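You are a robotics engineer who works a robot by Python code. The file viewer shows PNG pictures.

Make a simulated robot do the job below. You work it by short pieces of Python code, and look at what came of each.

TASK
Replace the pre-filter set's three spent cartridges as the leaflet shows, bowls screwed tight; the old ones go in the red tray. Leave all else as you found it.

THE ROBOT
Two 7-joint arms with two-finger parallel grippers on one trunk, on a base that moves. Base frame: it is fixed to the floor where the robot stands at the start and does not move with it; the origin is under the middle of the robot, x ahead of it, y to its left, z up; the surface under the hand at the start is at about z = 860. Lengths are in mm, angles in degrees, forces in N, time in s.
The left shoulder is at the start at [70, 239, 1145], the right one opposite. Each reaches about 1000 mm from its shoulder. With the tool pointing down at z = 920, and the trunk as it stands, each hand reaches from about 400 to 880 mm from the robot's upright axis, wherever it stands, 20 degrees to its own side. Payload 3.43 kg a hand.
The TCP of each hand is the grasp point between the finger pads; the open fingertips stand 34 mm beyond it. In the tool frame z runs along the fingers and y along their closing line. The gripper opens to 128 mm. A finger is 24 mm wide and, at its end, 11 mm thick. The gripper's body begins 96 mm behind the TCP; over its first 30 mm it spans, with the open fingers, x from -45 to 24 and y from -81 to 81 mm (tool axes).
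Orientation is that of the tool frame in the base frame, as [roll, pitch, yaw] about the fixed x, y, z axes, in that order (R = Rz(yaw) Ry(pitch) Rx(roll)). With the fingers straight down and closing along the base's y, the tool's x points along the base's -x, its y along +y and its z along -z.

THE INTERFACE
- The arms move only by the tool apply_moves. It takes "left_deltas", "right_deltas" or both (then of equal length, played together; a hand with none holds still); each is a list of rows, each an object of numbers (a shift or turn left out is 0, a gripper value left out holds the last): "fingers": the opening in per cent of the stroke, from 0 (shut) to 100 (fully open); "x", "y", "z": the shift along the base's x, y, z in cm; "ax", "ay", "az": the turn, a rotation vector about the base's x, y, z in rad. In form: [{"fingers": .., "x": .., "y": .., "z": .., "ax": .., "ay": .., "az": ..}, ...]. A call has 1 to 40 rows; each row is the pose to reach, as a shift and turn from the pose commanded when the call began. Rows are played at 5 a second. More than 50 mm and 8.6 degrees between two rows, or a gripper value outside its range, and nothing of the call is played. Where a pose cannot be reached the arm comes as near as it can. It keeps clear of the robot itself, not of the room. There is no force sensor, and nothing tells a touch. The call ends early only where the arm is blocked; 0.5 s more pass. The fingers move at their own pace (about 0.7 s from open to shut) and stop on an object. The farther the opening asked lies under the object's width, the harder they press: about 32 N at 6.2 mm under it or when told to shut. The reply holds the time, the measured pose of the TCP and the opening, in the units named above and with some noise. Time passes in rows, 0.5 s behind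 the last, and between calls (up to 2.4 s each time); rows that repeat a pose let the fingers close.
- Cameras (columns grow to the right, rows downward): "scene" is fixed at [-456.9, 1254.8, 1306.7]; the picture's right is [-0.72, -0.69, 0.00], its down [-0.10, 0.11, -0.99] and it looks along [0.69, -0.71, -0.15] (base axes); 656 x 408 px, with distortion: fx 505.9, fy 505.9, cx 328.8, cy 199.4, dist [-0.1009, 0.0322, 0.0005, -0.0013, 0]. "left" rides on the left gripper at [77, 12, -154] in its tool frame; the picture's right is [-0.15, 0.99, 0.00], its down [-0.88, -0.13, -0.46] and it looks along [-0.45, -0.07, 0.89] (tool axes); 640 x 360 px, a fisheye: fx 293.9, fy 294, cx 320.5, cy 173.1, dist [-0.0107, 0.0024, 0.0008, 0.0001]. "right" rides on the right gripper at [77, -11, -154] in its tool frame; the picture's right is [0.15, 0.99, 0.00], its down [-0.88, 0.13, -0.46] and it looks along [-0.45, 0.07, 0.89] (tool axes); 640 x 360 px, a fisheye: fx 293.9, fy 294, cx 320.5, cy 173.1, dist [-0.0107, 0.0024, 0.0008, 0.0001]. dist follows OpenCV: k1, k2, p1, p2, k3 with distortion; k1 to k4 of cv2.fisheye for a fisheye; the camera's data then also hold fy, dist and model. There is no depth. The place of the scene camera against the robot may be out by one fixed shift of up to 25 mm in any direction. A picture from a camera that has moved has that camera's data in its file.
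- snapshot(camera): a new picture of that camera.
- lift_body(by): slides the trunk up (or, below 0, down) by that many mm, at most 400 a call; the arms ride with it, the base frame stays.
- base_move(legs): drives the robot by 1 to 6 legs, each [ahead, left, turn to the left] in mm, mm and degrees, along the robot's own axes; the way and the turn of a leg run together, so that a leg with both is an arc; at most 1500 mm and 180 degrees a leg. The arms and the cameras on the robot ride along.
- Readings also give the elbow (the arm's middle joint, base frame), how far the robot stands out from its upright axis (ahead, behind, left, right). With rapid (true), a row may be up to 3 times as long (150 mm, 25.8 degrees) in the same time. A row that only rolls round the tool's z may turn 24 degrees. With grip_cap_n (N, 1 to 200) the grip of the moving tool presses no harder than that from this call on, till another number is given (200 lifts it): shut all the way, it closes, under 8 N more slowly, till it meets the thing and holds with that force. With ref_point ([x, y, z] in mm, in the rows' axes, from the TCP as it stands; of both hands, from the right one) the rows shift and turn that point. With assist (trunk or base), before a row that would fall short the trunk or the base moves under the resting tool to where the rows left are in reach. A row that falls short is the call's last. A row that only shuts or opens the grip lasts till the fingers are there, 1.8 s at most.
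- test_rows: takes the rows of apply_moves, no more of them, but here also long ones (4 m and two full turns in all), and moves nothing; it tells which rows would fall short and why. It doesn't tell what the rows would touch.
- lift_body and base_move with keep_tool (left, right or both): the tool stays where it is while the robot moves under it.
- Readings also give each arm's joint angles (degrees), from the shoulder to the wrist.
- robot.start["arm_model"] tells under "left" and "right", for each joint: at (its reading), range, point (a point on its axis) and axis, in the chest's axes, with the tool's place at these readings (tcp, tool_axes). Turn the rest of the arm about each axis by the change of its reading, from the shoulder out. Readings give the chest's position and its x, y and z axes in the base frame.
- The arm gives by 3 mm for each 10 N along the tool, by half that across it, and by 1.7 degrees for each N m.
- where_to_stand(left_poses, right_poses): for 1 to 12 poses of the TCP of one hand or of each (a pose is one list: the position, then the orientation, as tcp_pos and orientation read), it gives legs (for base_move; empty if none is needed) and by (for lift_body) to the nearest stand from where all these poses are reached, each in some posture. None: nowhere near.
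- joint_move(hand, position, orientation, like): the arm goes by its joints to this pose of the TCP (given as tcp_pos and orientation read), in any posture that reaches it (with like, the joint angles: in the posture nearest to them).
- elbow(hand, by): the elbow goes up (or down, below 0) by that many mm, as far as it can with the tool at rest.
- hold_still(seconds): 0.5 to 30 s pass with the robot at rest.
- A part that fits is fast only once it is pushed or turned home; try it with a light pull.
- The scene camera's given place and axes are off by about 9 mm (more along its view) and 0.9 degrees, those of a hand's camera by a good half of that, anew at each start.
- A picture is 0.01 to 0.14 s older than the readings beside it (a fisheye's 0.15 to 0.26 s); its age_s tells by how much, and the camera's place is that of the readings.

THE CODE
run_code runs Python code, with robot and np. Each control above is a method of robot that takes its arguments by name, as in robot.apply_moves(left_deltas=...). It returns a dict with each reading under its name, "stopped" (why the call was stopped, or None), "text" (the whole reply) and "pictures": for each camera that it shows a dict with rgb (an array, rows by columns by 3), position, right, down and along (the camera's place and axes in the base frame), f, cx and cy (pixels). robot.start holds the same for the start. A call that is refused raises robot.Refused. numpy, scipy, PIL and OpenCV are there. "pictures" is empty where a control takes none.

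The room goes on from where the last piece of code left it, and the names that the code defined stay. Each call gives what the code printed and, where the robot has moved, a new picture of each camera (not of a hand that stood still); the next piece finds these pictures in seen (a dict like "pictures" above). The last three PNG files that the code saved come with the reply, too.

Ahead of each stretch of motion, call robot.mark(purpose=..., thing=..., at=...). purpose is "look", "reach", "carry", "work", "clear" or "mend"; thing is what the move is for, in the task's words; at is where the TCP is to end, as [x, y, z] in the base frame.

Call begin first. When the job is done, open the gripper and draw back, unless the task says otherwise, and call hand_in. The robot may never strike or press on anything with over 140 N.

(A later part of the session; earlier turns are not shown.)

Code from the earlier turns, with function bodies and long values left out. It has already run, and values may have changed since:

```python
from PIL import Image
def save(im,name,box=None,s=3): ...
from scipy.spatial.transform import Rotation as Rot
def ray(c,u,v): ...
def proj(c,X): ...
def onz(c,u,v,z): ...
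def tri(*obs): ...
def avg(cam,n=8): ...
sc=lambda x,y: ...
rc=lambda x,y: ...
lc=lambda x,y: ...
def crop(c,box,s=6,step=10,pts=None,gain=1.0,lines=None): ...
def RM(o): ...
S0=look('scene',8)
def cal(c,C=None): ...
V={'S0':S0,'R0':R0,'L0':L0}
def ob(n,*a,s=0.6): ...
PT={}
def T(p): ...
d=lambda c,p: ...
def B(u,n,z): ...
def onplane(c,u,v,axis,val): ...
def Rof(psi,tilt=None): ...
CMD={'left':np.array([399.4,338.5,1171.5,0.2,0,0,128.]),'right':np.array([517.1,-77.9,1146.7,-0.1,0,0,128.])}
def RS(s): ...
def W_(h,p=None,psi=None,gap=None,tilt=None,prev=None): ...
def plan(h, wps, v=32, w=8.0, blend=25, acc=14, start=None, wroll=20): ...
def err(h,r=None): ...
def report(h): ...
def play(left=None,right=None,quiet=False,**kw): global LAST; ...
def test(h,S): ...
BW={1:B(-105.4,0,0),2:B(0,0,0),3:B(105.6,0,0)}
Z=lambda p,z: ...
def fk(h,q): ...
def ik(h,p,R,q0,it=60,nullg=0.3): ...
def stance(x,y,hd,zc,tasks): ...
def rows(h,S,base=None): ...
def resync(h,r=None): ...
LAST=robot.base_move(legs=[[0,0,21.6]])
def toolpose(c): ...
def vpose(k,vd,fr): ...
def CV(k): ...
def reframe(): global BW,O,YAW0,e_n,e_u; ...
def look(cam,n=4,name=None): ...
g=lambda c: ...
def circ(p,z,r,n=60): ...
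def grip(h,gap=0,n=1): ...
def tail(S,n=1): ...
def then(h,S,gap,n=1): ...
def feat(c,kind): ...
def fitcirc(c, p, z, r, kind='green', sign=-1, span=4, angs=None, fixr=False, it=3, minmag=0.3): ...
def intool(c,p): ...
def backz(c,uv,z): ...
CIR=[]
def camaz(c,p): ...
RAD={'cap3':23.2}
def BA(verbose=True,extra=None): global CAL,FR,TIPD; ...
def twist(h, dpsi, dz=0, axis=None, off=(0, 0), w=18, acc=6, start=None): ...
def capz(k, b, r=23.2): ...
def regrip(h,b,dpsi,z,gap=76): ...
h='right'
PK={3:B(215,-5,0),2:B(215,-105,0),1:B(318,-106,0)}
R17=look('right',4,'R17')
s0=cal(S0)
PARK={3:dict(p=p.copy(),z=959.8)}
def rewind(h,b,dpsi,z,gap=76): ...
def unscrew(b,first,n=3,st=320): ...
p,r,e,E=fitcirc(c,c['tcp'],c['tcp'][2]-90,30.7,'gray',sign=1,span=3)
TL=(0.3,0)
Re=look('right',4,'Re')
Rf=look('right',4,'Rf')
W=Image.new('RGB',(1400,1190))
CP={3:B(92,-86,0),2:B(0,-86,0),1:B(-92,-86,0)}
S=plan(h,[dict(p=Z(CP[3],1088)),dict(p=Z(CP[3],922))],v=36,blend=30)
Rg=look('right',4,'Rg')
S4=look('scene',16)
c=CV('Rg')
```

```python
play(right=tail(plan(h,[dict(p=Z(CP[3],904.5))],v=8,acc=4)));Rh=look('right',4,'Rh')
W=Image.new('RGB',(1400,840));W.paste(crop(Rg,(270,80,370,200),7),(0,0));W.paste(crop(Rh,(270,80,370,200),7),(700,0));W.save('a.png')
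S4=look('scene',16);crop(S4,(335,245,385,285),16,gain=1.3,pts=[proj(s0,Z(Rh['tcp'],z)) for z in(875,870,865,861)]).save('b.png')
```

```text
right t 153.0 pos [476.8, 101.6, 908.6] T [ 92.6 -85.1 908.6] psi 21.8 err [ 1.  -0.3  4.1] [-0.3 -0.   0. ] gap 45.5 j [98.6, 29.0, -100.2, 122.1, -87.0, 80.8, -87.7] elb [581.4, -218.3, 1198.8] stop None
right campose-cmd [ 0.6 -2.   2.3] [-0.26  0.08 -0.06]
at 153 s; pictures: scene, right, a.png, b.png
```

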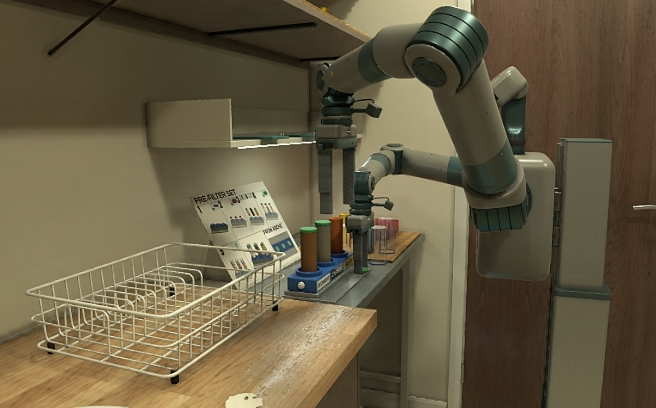

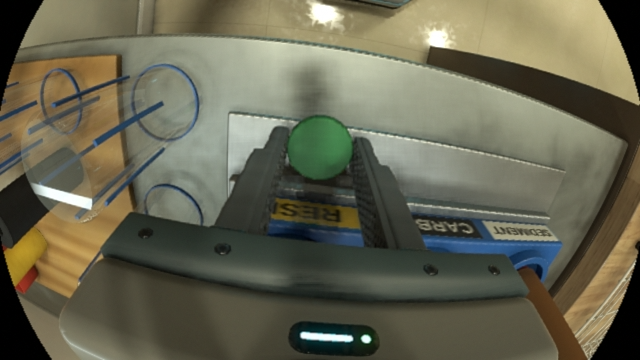

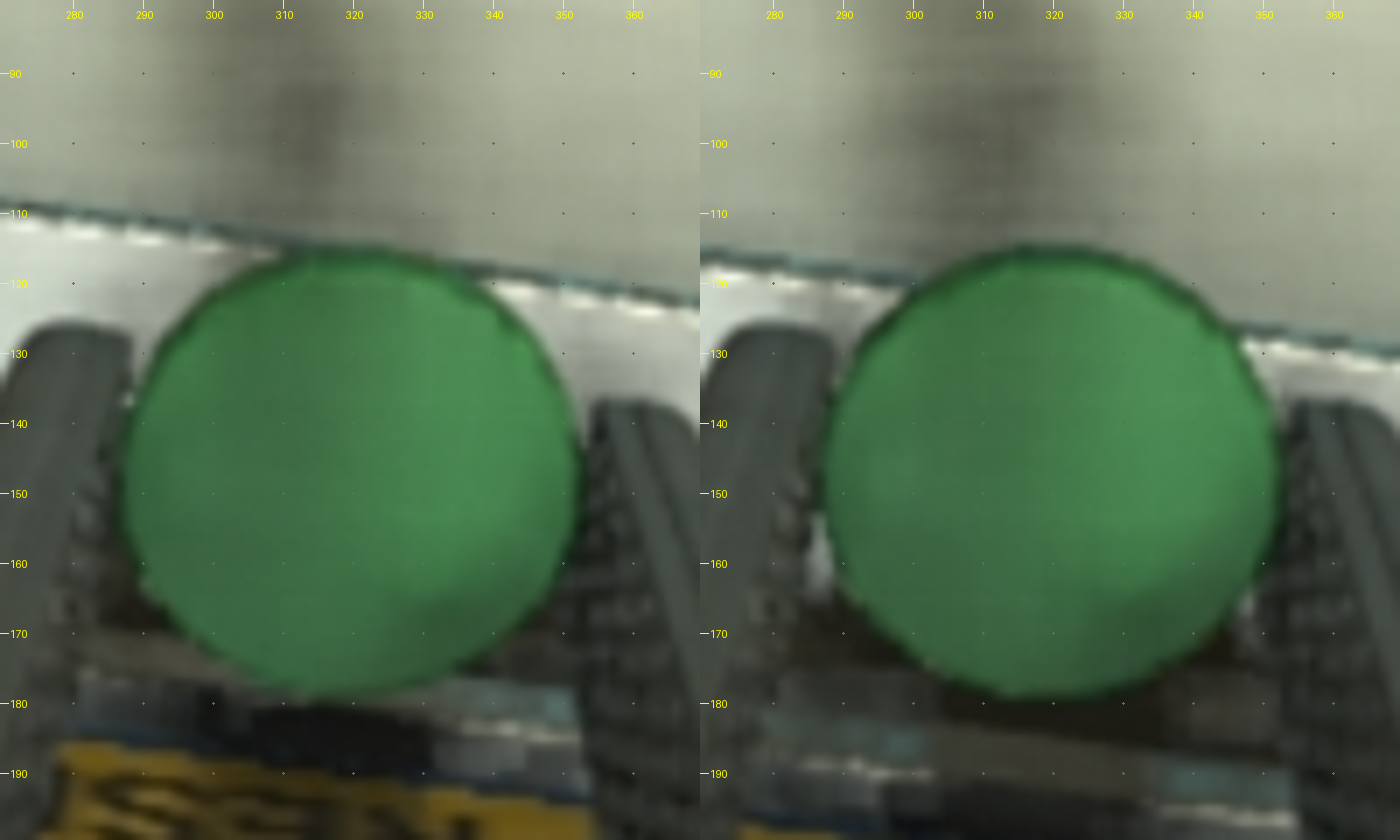

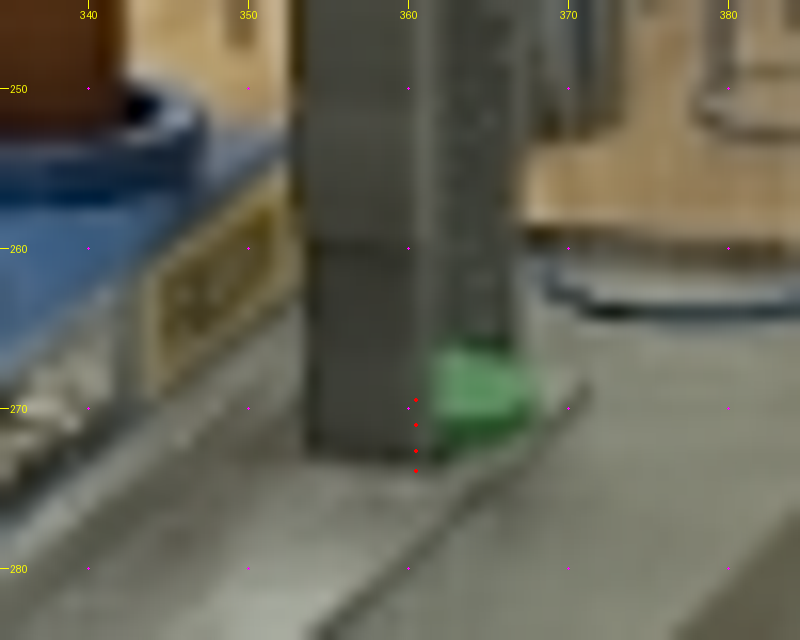

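```python
def capleave(b):
    robot.mark(purpose='clear',thing='green cap',at=Z(CP[b],1000).tolist())
    play(right=np.array([W_(h,Z(CP[b],906),gap=45.5-6),W_(h,Z(CP[b],906),gap=52),W_(h,Z(CP[b],906),gap=64)]),quiet=True)
def capleave(b):
    robot.mark(purpose='clear',thing='green cap',at=Z(CP[b],1000).tolist())
    play(right=np.array([W_(h,Z(CP[b],906),gap=64)]),quiet=True)
capleave(3)
robot.mark(purpose='reach',thing='green cap of the carbon stage',at=Z(BW[2],1066).tolist())
S=plan(h,[dict(p=Z(CP[3],960)),dict(p=B(30,-80,1098)),dict(p=Z(BW[2],1098)),dict(p=Z(BW[2],1066),v=15)],v=36,blend=18)
play(right=tail(S));Ri=look('right',4,'Ri');capz('Ri',2)
S4=look('scene',16);crop(S4,(335,245,385,285),16,gain=1.3).save('b.png')
```

```text
right t 156.9 pos [522.6, 218.0, 1068.7] T [   1.6    0.7 1068.7] psi 21.8 err [ 1.2 -1.3  2.7] [-0.34  0.09  0.  ] gap 63.4 j [109.7, 15.0, -92.2, 94.3, -71.0, 91.5, -100.7] elb [552.3, -119.6, 1285.8] stop None
right campose-cmd [-0.5 -1.1  0.1] [-0.32  0.1   0.04]
Ri cap at given z [-0.39  1.2  31.78] 22.93 by size [-1.32  1.34 34.  ] tcp [ 521.71  218.09 1067.38]
at 157 s; pictures: scene, right, b.png
```

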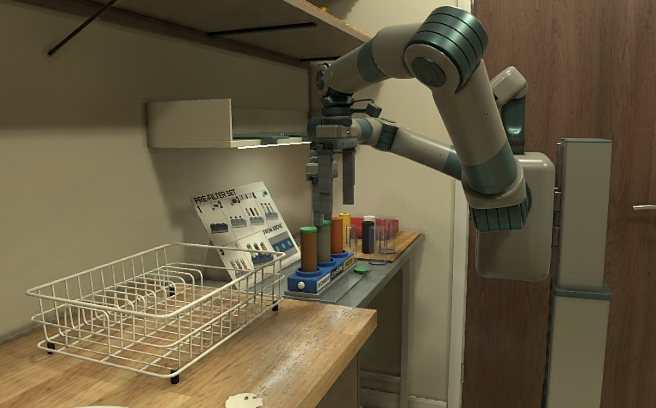

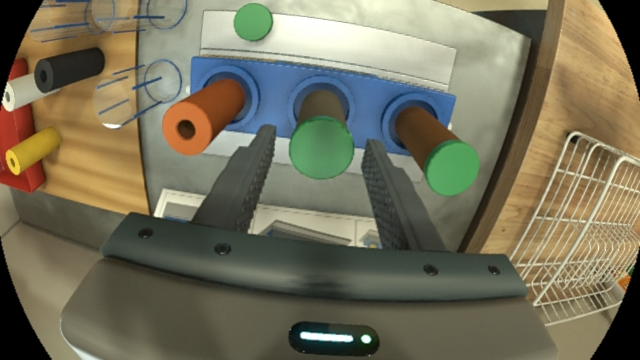

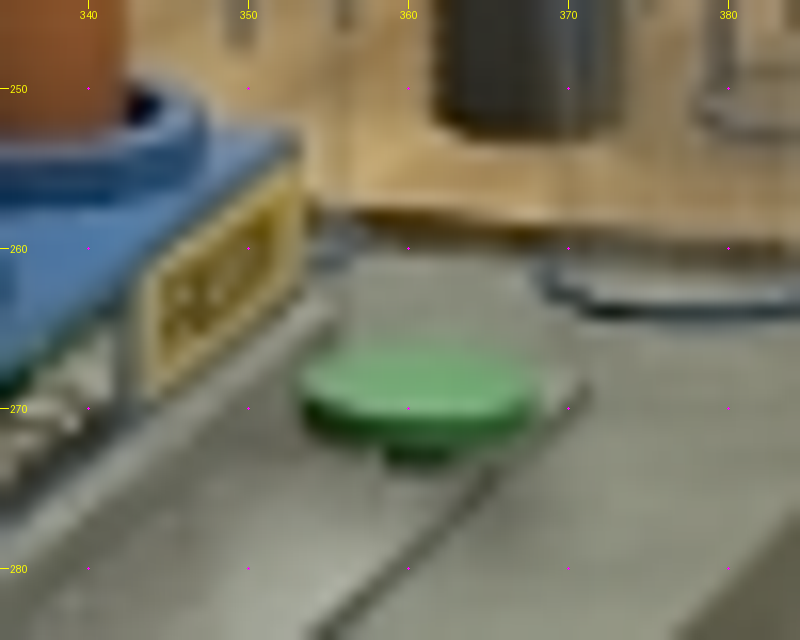

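```python
def tshift(dx=0,dy=0,dz=0):
    return CMD[h][:3]+Rof(CMD[h][3])@[dx,dy,0]+[0,0,dz]
def capoff(b,dx,dy,name):
    p=tshift(dx,dy,-0.3)
    play(right=np.array([W_(h,p),W_(h,p,gap=0)]));assert 43<LAST['right_finger_gap']<48
    robot.mark(purpose='carry',thing='green cap of the '+name+' stage',at=Z(CP[b],907).tolist())
    S=plan(h,[dict(p=Z(p,1096),v=12),dict(p=Z(CP[b],1096)),dict(p=Z(CP[b],920)),dict(p=Z(CP[b],905.2),v=8)],v=36,blend=14,acc=12)
    play(right=tail(S));c=look('right',4,'Rh%d'%b)
    W=Image.new('RGB',(1400,840));W.paste(crop(Rh,(270,80,370,200),7),(0,0));W.paste(crop(c,(270,80,370,200),7),(700,0));W.save('a.png')
capoff(2,0,1.0,'carbon')
```

```text
right t 157.9 pos [521.4, 218.0, 1067.0] T [   1.2   -0.4 1067. ] psi 21.8 err [ 0.4 -2.2  1.3] [-0.78  0.13 -0.1 ] gap 45.5 j [109.5, 14.7, -92.2, 93.9, -71.0, 91.6, -100.7] elb [553.7, -117.1, 1283.1] stop None
right t 160.9 pos [442.4, 185.8, 908.3] T [  1.7 -85.7 908.3] psi 21.8 err [ 0.9 -1.5  3.1] [-0.56  0.11  0.  ] gap 45.5 j [99.3, 15.9, -100.4, 114.5, -85.0, 79.3, -82.5] elb [574.2, -118.7, 1205.2] stop None
right campose-cmd [-1.4 -2.1  2.7] [-0.52  0.17 -0.16]
at 161 s; pictures: scene, right, a.png
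```

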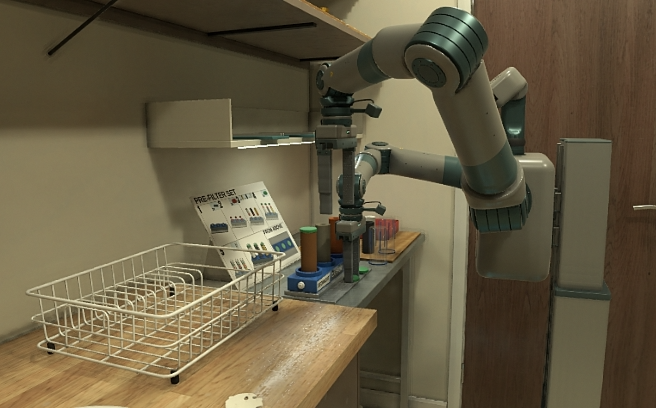

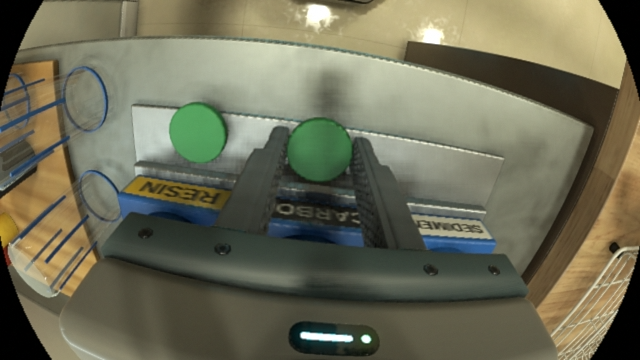

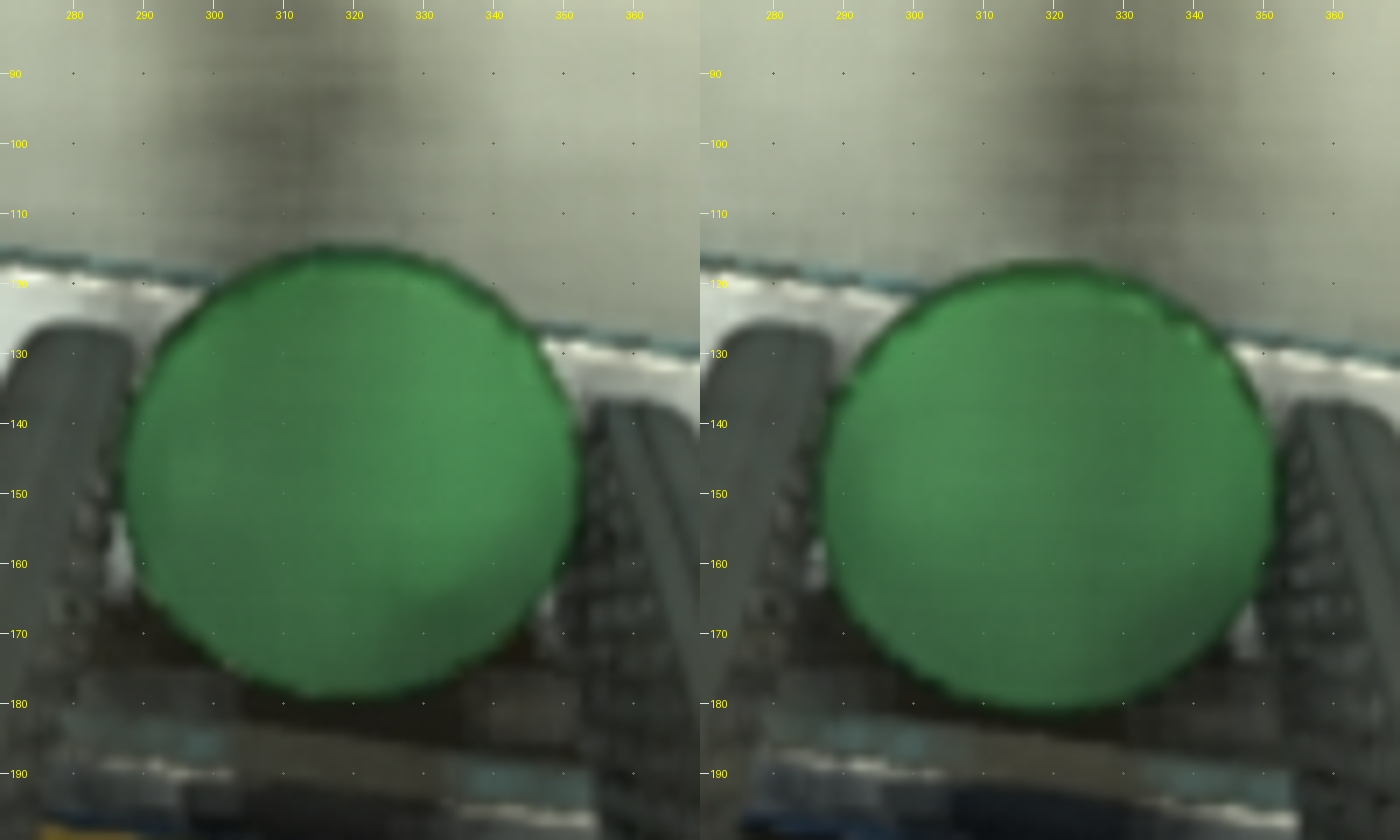

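```python
def meas(h='right'):
    tr=np.array(LAST[h+'_tcp_pos']);Rr=RM(LAST[h+'_orientation'])
    c=LAST['pictures'].get(h) or robot.snapshot(camera=h)['pictures'][h];c=dict(c);c['cam']=h;t,R=toolpose(c)
    return (t+tr)/2,Rot.from_matrix([R,Rr]).mean().as_matrix()
def rebase(h='right',g=0.5,ga=0.7,z=True):
    t,R=meas(h);e=t-CMD[h][:3];a=np.degrees(Rot.from_matrix(R@RS(CMD[h]).T).as_rotvec())
    CMD[h][:2]+=g*e[:2];CMD[h][2]+=g*e[2]*z;CMD[h][4:6]+=ga*a[:2];print('rebase',e,a)
TL=(0,0)
rebase(z=False,g=0.4)
play(right=np.array([W_(h,Z(CMD[h],906),gap=64)]),quiet=True)
robot.mark(purpose='reach',thing='green cap of the sediment stage',at=Z(BW[1],1066).tolist())
S=plan(h,[dict(p=Z(CMD[h],960),tilt=TL),dict(p=B(-70,-80,1098)),dict(p=Z(BW[1],1098)),dict(p=Z(BW[1],1066),v=15)],v=36,blend=18)
play(right=tail(S));Ri=look('right',4,'Rj');capz('Rj',1)
```

```text
rebase [-0.26 -1.81  2.88] [-0.54  0.14 -0.08]
right t 164.6 pos [482.3, 317.1, 1067.0] T [-105.3    0.1 1067. ] psi 21.8 err [-0.   0.4  1. ] [-0.02 -0.22 -0.  ] gap 63.5 j [109.1, 1.0, -91.3, 81.5, -71.4, 91.7, -99.3] elb [518.2, -23.4, 1283.7] stop None
right campose-cmd [-0.7  1.3  0. ] [-0.03 -0.22  0.  ]
Rj cap at given z [ 0.15 -0.17 30.92] 23.09 by size [-0.22 -0.12 31.83] tcp [ 481.95  317.52 1066.52]
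at 165 s; pictures: scene, right
```

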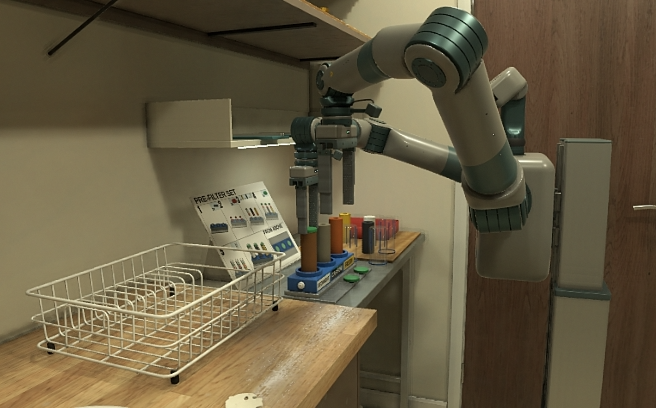

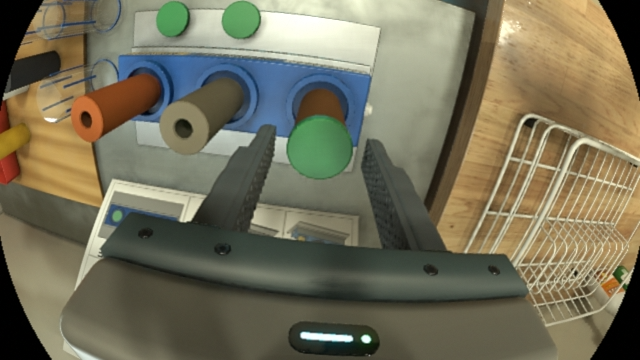

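```python
def capoff(b,dx,dy,name):
    p=tshift(dx,dy,0)
    play(right=np.array([W_(h,p,gap=0)]));assert 43<LAST['right_finger_gap']<48
    robot.mark(purpose='carry',thing='green cap of the '+name+' stage',at=Z(CP[b],907).tolist())
    S=plan(h,[dict(p=Z(p,1096),v=12),dict(p=Z(CP[b],1096)),dict(p=Z(CP[b],920)),dict(p=Z(CP[b],905.2),v=8)],v=36,blend=14,acc=12)
    play(right=tail(S));c=look('right',4,'Rh%d'%b)
    W=Image.new('RGB',(1400,840));W.paste(crop(Rh,(270,80,370,200),7),(0,0));W.paste(crop(c,(270,80,370,200),7),(700,0));W.save('a.png')
capoff(1,0,0,'sediment')
```

```text
right t 166.0 pos [482.6, 317.1, 1066.6] T [-105.2    0.4 1066.6] psi 21.8 err [0.3 0.4 0.6] [-0.24 -0.2  -0.1 ] gap 45.3 j [109.0, 0.9, -91.4, 81.3, -71.3, 91.8, -99.4] elb [520.2, -19.1, 1283.1] stop None
right t 168.8 pos [407.5, 272.2, 907.9] T [-91.5 -86.  907.9] psi 21.8 err [ 0.2 -0.5  2.7] [-0.2 -0.3 -0.1] gap 45.3 j [99.8, 3.1, -100.8, 103.7, -83.1, 77.9, -80.9] elb [544.8, -31.4, 1210.4] stop None
right campose-cmd [-1.5 -0.2  1.4] [-0.08 -0.15 -0.15]
at 169 s; pictures: scene, right, a.png
```

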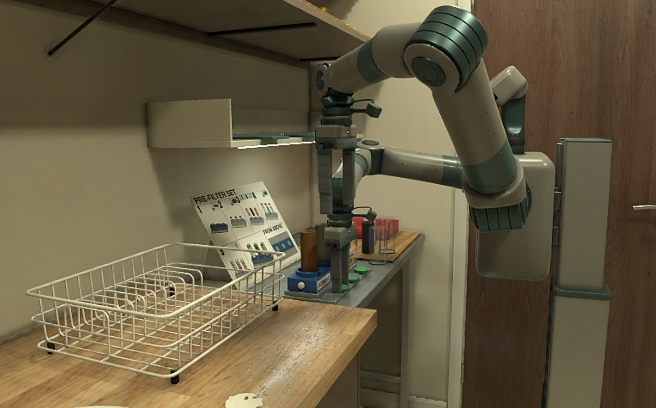

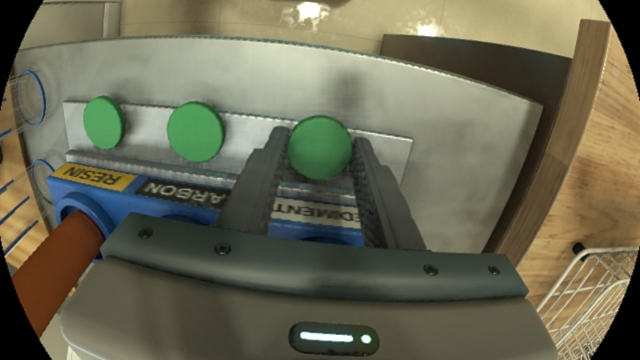

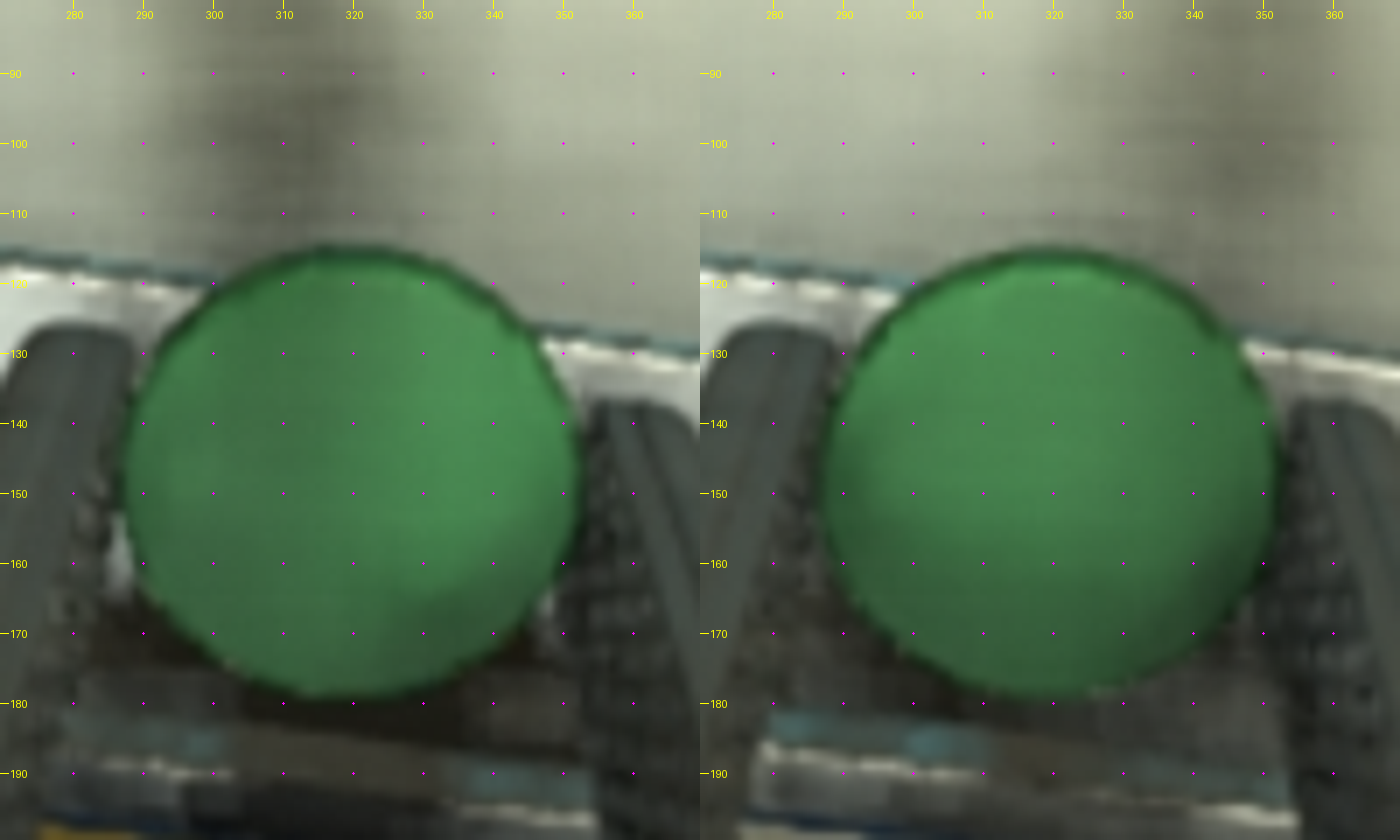

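```python
crop(V['Rc1'],(0,40,220,310),5,gain=1.3).save('a.png');crop(V['R17'],(0,30,240,280),5,gain=1.3).save('b.png');crop(V['R18'],(0,30,240,280),5,gain=1.3).save('c.png')
```

```text
at 169 s; pictures: a.png, b.png, c.png
```

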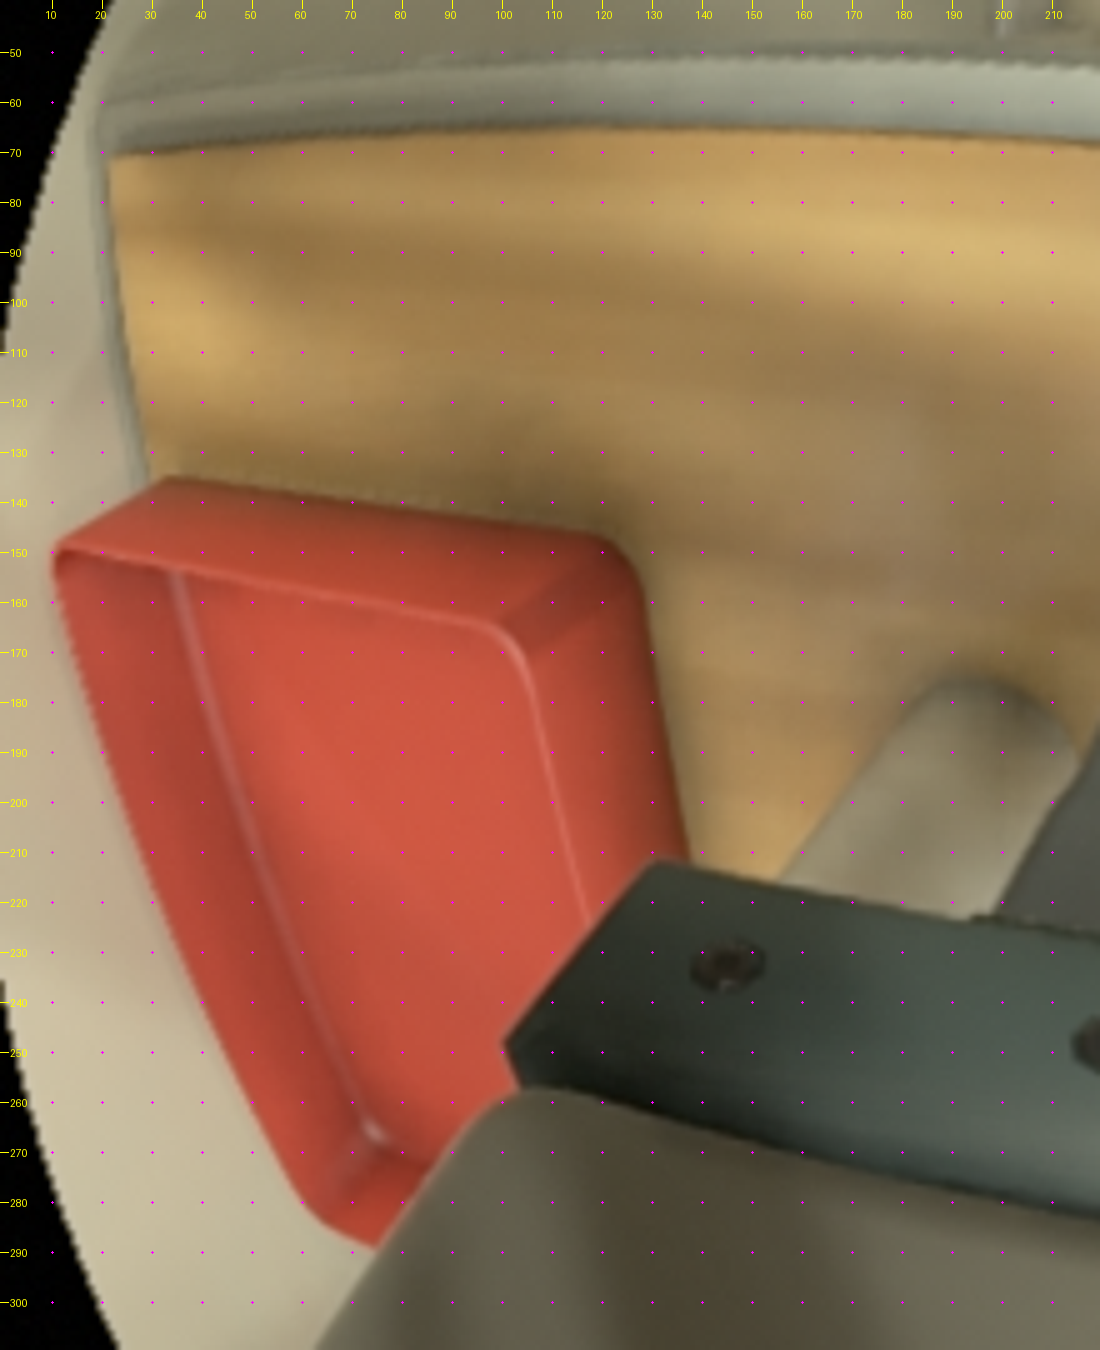

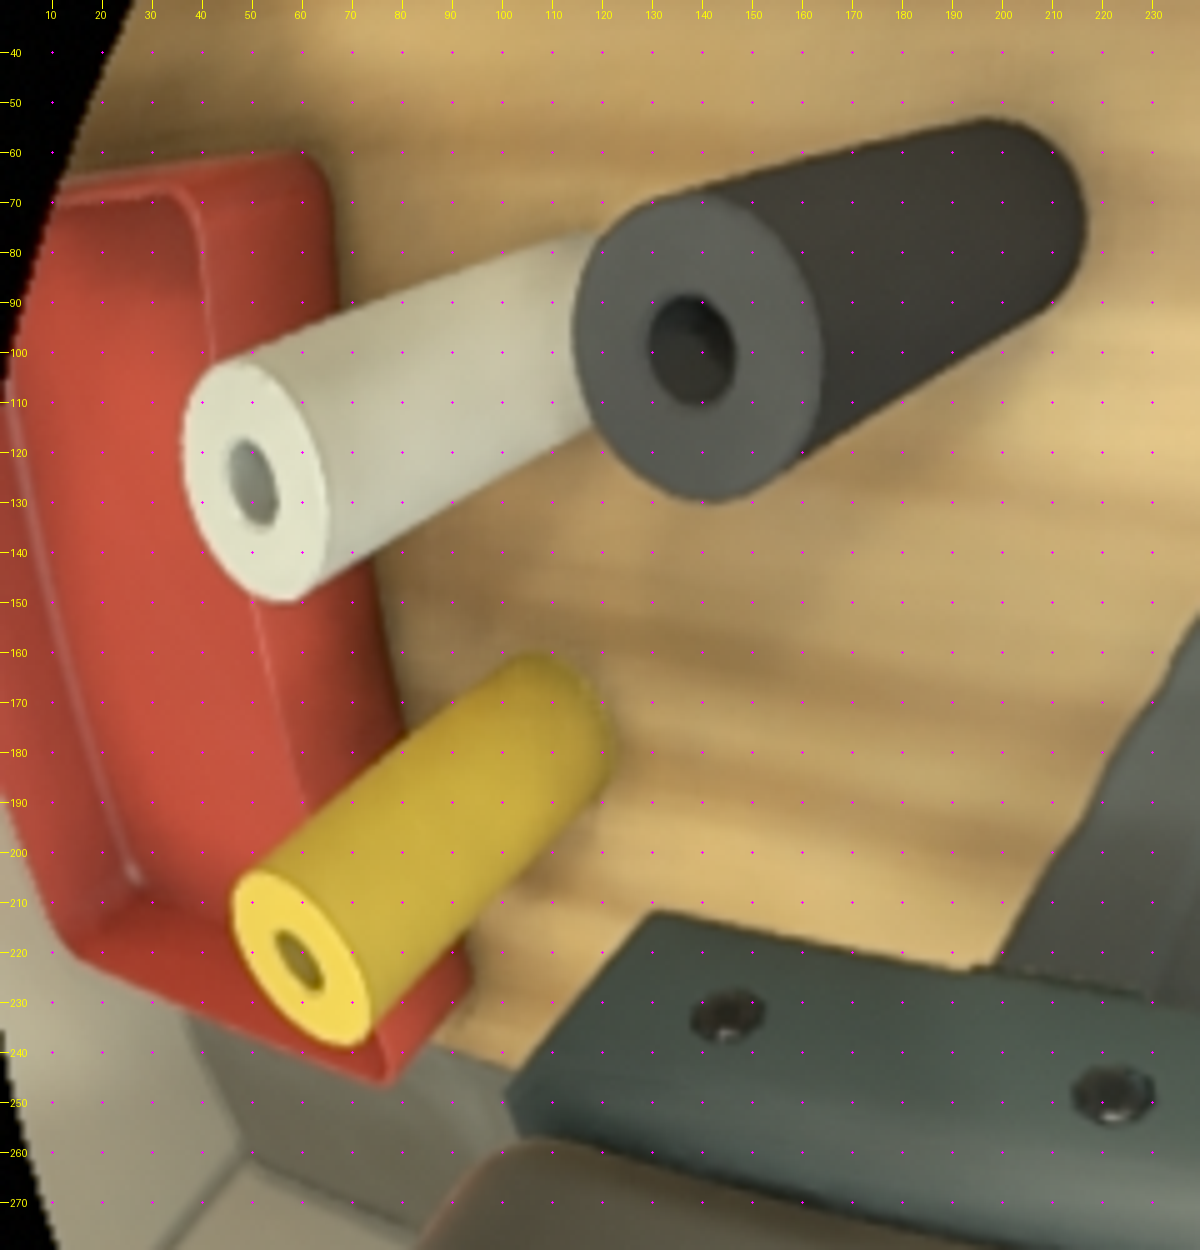

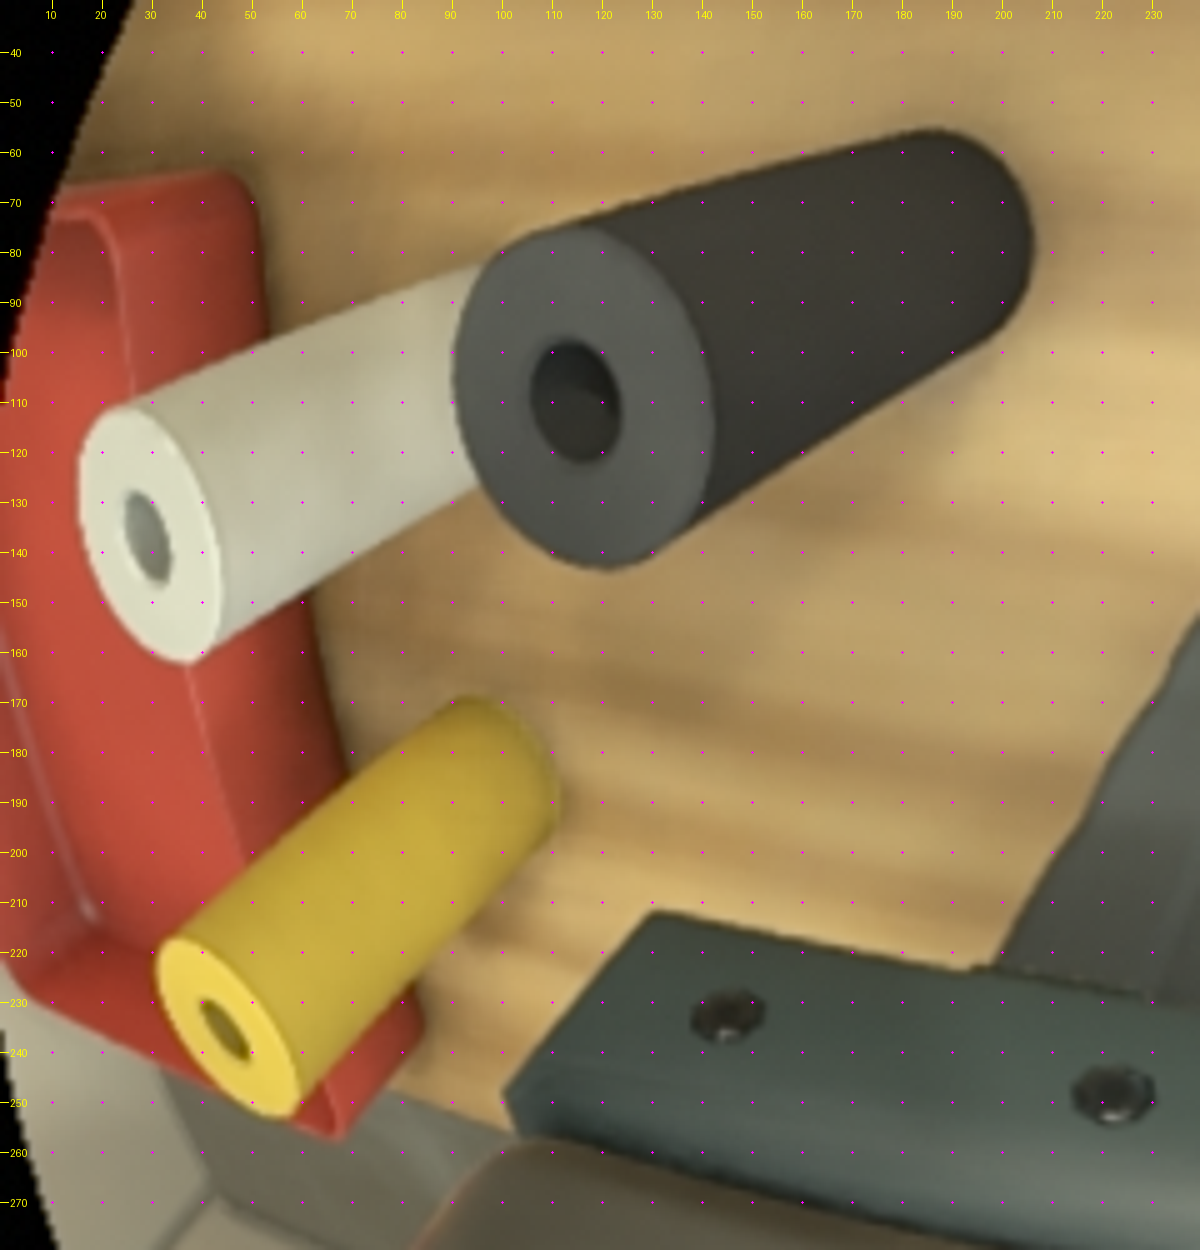

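```python
ob('black',('R17',138,99.5),('R18',114.7,109.8),s=.5);ob('white',('R17',50.3,126),('R18',29.2,137),s=.5);ob('yellow',('R17',59.5,221.7),('R18',44.5,235.7),s=.5)
ob('bdFR',('Rc1',21.3,70.7),s=.8);ob('bdFL',('Rc1',392,91),('Rc',271,75),s=1.2)
ob('trayFL',('Rc1',102,167),('R17',37,69.5),('R18',20.5,74),('S0',384,228),s=1.5)
ob('trayFloorBR',('Rc1',74.5,266),('R17',26.3,205),('R18',17.5,212),s=1)
for k,b in(('R17',3),):
    c=CV(k);p,r,e,E=fitcirc(c,BW[b],1035.6,23.2,angs=camaz(c,BW[b])+np.arange(100,230,8),fixr=True);CIR.append(('cap3',k,proj(c,E)))
for k,b in(('Rd',3),('Ri',2),('Rj',1)):
    c=CV(k);p,r,e,E=fitcirc(c,BW[b],1035.6,23.2,angs=camaz(c,BW[b])+np.arange(70,291,12));CIR.append(('cap%d'%b,k,proj(c,E)));RAD.setdefault('cap%d'%b,23.2)
BA();reframe()
c=CV('Rc1')
print('rim',[T(onz(c,u,v,916)) for u,v in((11,150),(60,157),(102,167),(115,220),(30,215),(62,281))])
print('foot',[T(onz(c,u,v,866)) for u,v in((33,135),(80,141),(118,146),(128,160),(137,210),(19,62),(25,115))])
c=CV('R17');print('rim',[T(onz(c,u,v,916)) for u,v in((14,220),(76,246))])
for nm in('black','white','yellow'):
    c=CV('R18');print(nm,fitcirc(c,PT[nm],PT[nm][2],21,'gray',sign=0,span=2)[:3],fitcirc(c,PT[nm],PT[nm][2],7.5,'gray',sign=1,span=2)[:3])
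for z in(863,866,869):print(z,fitcirc(c,PT['black'],z,21,'gray',sign=1,span=3,angs=camaz(c,PT['black'])+np.arange(-70,71,5),fixr=True)[:3])
```

```text
{'left': array([ 0.02,  3.64, -7.77, -0.03,  0.14, -0.56]), 'right': array([ 1.45,  0.4 , -3.69, -0.12, -0.04,  0.09]), 'scene': array([-18.17,   2.17,   3.2 ,   0.15,   0.81,   0.73])} tip [2.75 0.58] frame [-0.13 -0.74  0.08] 52.58712450426326 {'cap3': np.float64(23.102581567971544), 'cap2': np.float64(22.860378266047626), 'cap1': np.float64(23.04608998120219)}
{'R0': array([-0.06,  0.09,  0.11,  0.05,  0.04,  0.02]), 'L0': array([ 0.02, -0.07, -0.14, -0.01,  0.01,  0.02]), 'R1': array([  3.25, -11.49,   0.6 ,   0.03,   0.03,  -1.43]), 'L1': array([ 9.03, -3.87, -0.05, -0.05,  0.01, -1.13]), 'R2': array([ 0.5 ,  0.35, -0.19,  0.03,  0.01,  0.05]), 'L1b': array([ 0.1 ,  0.15,  0.09,  0.04,  0.  , -0.01]), 'R3': array([-0.76, -0.2 , -0.14,  0.13, -0.01,  0.1 ]), 'R4': array([-0.25, -0.47, -0.06, -0.06, -0.07, -0.2 ]), 'R17': array([-0.43, -1.12, -0.74, -0.05, -0.02, -0.01]), 'R18': array([ 0.4 ,  0.22,  0.1 , -0.02,  0.03,  0.05]), 'Rc': array([ 0.03, -0.22,  0.02, -0.01, -0.  ,  0.  ]), 'Rc1': array([ 0.35,  0.33,  0.22,  0.02, -0.04, -0.01]), 'Rd': array([ 0.14,  1.8 ,  0.46,  0.04, -0.  , -0.  ]), 'Ri': array([-0.37, -0.1 , -0.15,  0.  ,  0.01,  0.  ]), 'Rj': array([ 0.28, -0.34,  0.03, -0.  , -0.01, -0.  ])}
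[('trayFL', 'S0', array([2.2, 0. ])), ('L0', 'L0', array([0.3, 1.2]))]
O [521.28 219.36   0.  ] yaw 21.763758868226383 pitch 105.07705758674027
bdFL [488.7 -79.3 861.8] [ 265.3 -141.   861.8]
bdFR [ 665.5 -525.7  861.8] [ 745.4 -142.3  861.8]
blBL [502.9 377.1 910.7] [-153.3   41.4  910.7]
blFL [425.3 346.  909.8] [-153.2  -42.2  909.8]
blFR [539.2  61.2 908.7] [153.5 -42.  908.7]
black [ 618.4 -112.1  974.8] [343.9 -32.7 974.8]
cap1 [ 482.4  317.  1035.5] [-105.1    0.1 1035.5]
cap2 [ 521.3  219.3 1035.4] [   0.1    0.  1035.4]
cap3 [ 560.1  121.8 1035.7] [ 105.1   -0.1 1035.7]
lfBL [609.5 458.9 861.1] [-189.7  170.8  861.1]
lfTL [ 751.   512.5 1123.4] [-187.   322.  1123.4]
plFL [368.5 334.6 860.6] [-163.6  -99.1  860.6]
plFR [490.1  30.5 860.6] [163.9 -99.  860.6]
trayFR [ 748.5 -478.7  914.3] [732.5 -47.8 914.3]
white [ 681.7 -200.3  974.7] [449.2  -6.7 974.7]
lfBR [760.9  68.  867.4] [229.4 166.4 867.4]
plBL [551.6 407.6 860.6] [-163.6   98.   860.6]
yellow [ 792.5 -187.7  974.8] [478.6 100.9 974.8]
p2BR [626.1  90.1 868.3] [158.9  49.4 868.3]
p2FR [535.3  53.7 875. ] [159.  -48.4 875. ]
plBR [673.8 103.8 860.6] [163.9  98.8 860.6]
trayFL [ 678.  -301.5  914.1] [541.8 -47.6 914.1]
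trayFloorBR [ 974.8 -384.   873.8] [728.5 197.5 873.8]
rim [array([725.6, -48.7, 916. ]), array([607.8, -52.3, 916. ]), array([539.4, -49.4, 916. ]), array([538.7,  16.4, 916. ]), array([731.3,  55.7, 916. ]), array([728.1, 194.9, 916. ])]
foot [array([731.7, -49.1, 866. ]), array([620.3, -49.5, 866. ]), array([553.6, -49.6, 866. ]), array([541. , -33.3, 866. ]), array([541.3,  37. , 866. ]), array([ 744.4, -155.5,  866. ]), array([744.6, -78.8, 866. ])]
rim [array([726.2, 202.5, 916. ]), array([547.3, 204.1, 916. ])]
black (array([ 618.75, -112.41,  974.78]), np.float64(21.706793022159857), np.float64(0.09878476374796819)) (array([ 618.62, -112.24,  974.78]), np.float64(7.716733659281533), np.float64(0.09858939924559484))
white (array([ 681.97, -200.72,  974.7 ]), np.float64(21.993315533153627), np.float64(0.26594416412424593)) (array([ 681.55, -200.39,  974.7 ]), np.float64(7.36468201479607), np.float64(0.2142682015149462))
yellow (array([ 792.55, -187.76,  974.85]), np.float64(21.997041572500336), np.float64(0.32939915828819544)) (array([ 792.62, -187.97,  974.85]), np.float64(7.497250111825731), np.float64(0.3722777883819921))
863 (array([ 620.2 , -113.07,  863.  ]), 21, np.float64(0.20107073420388133))
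866 (array([ 619.31, -112.18,  866.  ]), 21, np.float64(0.17525702889064476))
869 (array([ 618.46, -111.31,  869.  ]), 21, np.float64(0.10284629551573232))
at 169 s; pictures: none, as the robot has not moved
```

```python
s0=cal(S0)
CAPP={}
for b,k in((3,'Rh'),(2,'Rh2'),(1,'Rh1')):
    c=CV(k);p,r,e,E=fitcirc(c,c['tcp'],c['tcp'][2]-30.8,23.1,angs=camaz(c,c['tcp'])+np.arange(60,301,5));CAPP[b]=p;print(b,p,T(p),r,intool(c,p))
capleave(1)
robot.mark(purpose='reach',thing='spent sediment cartridge',at=Z(BW[1],1014).tolist())
S=plan(h,[dict(p=Z(CP[1],960)),dict(p=B(-100,-80,1088),gap=66),dict(p=Z(BW[1],1088)),dict(p=Z(BW[1],1014),v=22)],v=36,blend=18)
play(right=then(h,tail(S),0));Rk=look('right',3,'Rk');assert 38<LAST['right_finger_gap']<46
c=CV('Rk');p,r,e,E=fitcirc(c,BW[1],1029.6,7.7,'gray',sign=1,span=2.5);print(intool(c,p),r)
robot.mark(purpose='carry',thing='spent sediment cartridge',at=B(657,15,964).tolist())
play(right=tail(plan(h,[dict(p=Z(BW[1],1035),v=8),dict(p=Z(BW[1],1150))],v=30,acc=8)));Rl=look('right',4,'Rl');S4=look('scene',10)
crop(Rl,(260,30,380,220),7,gain=1.4).save('a.png');crop(S4,(280,170,370,285),10,gain=1.2).save('b.png')
```

```text
3 [476.68 100.97 876.91] [ 93.4 -85.3 876.9] 23.562093069744318 [-0.22  0.18 30.8 ]
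2 [442.88 186.   877.28] [  1.9 -85.2 877.3] 23.703800858282385 [-1.8   0.   30.79]
1 [406.78 272.2  876.46] [-91.5 -86.7 876.5] 23.467465022504463 [ 0.01 -0.04 30.8 ]
right t 173.7 pos [483.6, 316.4, 1015.9] T [-104.1    1.  1015.9] psi 21.8 err [ 1.3 -0.5  1.9] [ 0.13 -0.06  0.  ] gap 43.3 j [105.8, 1.3, -94.4, 84.1, -74.1, 87.6, -98.0] elb [531.8, -22.2, 1259.3] stop None
right campose-cmd [0.7 0.6 0.7] [ 0.14  0.1  -0.21]
[  2.77  -0.1  -14.31] 7.788871402342942
right t 176.1 pos [485.3, 317.0, 1152.4] T [-104.     2.8 1152.4] psi 21.8 err [3.  0.1 2.4] [0.09 0.04 0.  ] gap 43.3 j [115.3, -0.4, -88.2, 73.9, -66.0, 98.0, -103.4] elb [497.9, -19.7, 1328.9] stop None
right campose-cmd [0.7 0.  0.8] [ 0.03  0.21 -0.12]
at 176 s; pictures: scene, right, a.png, b.png
```

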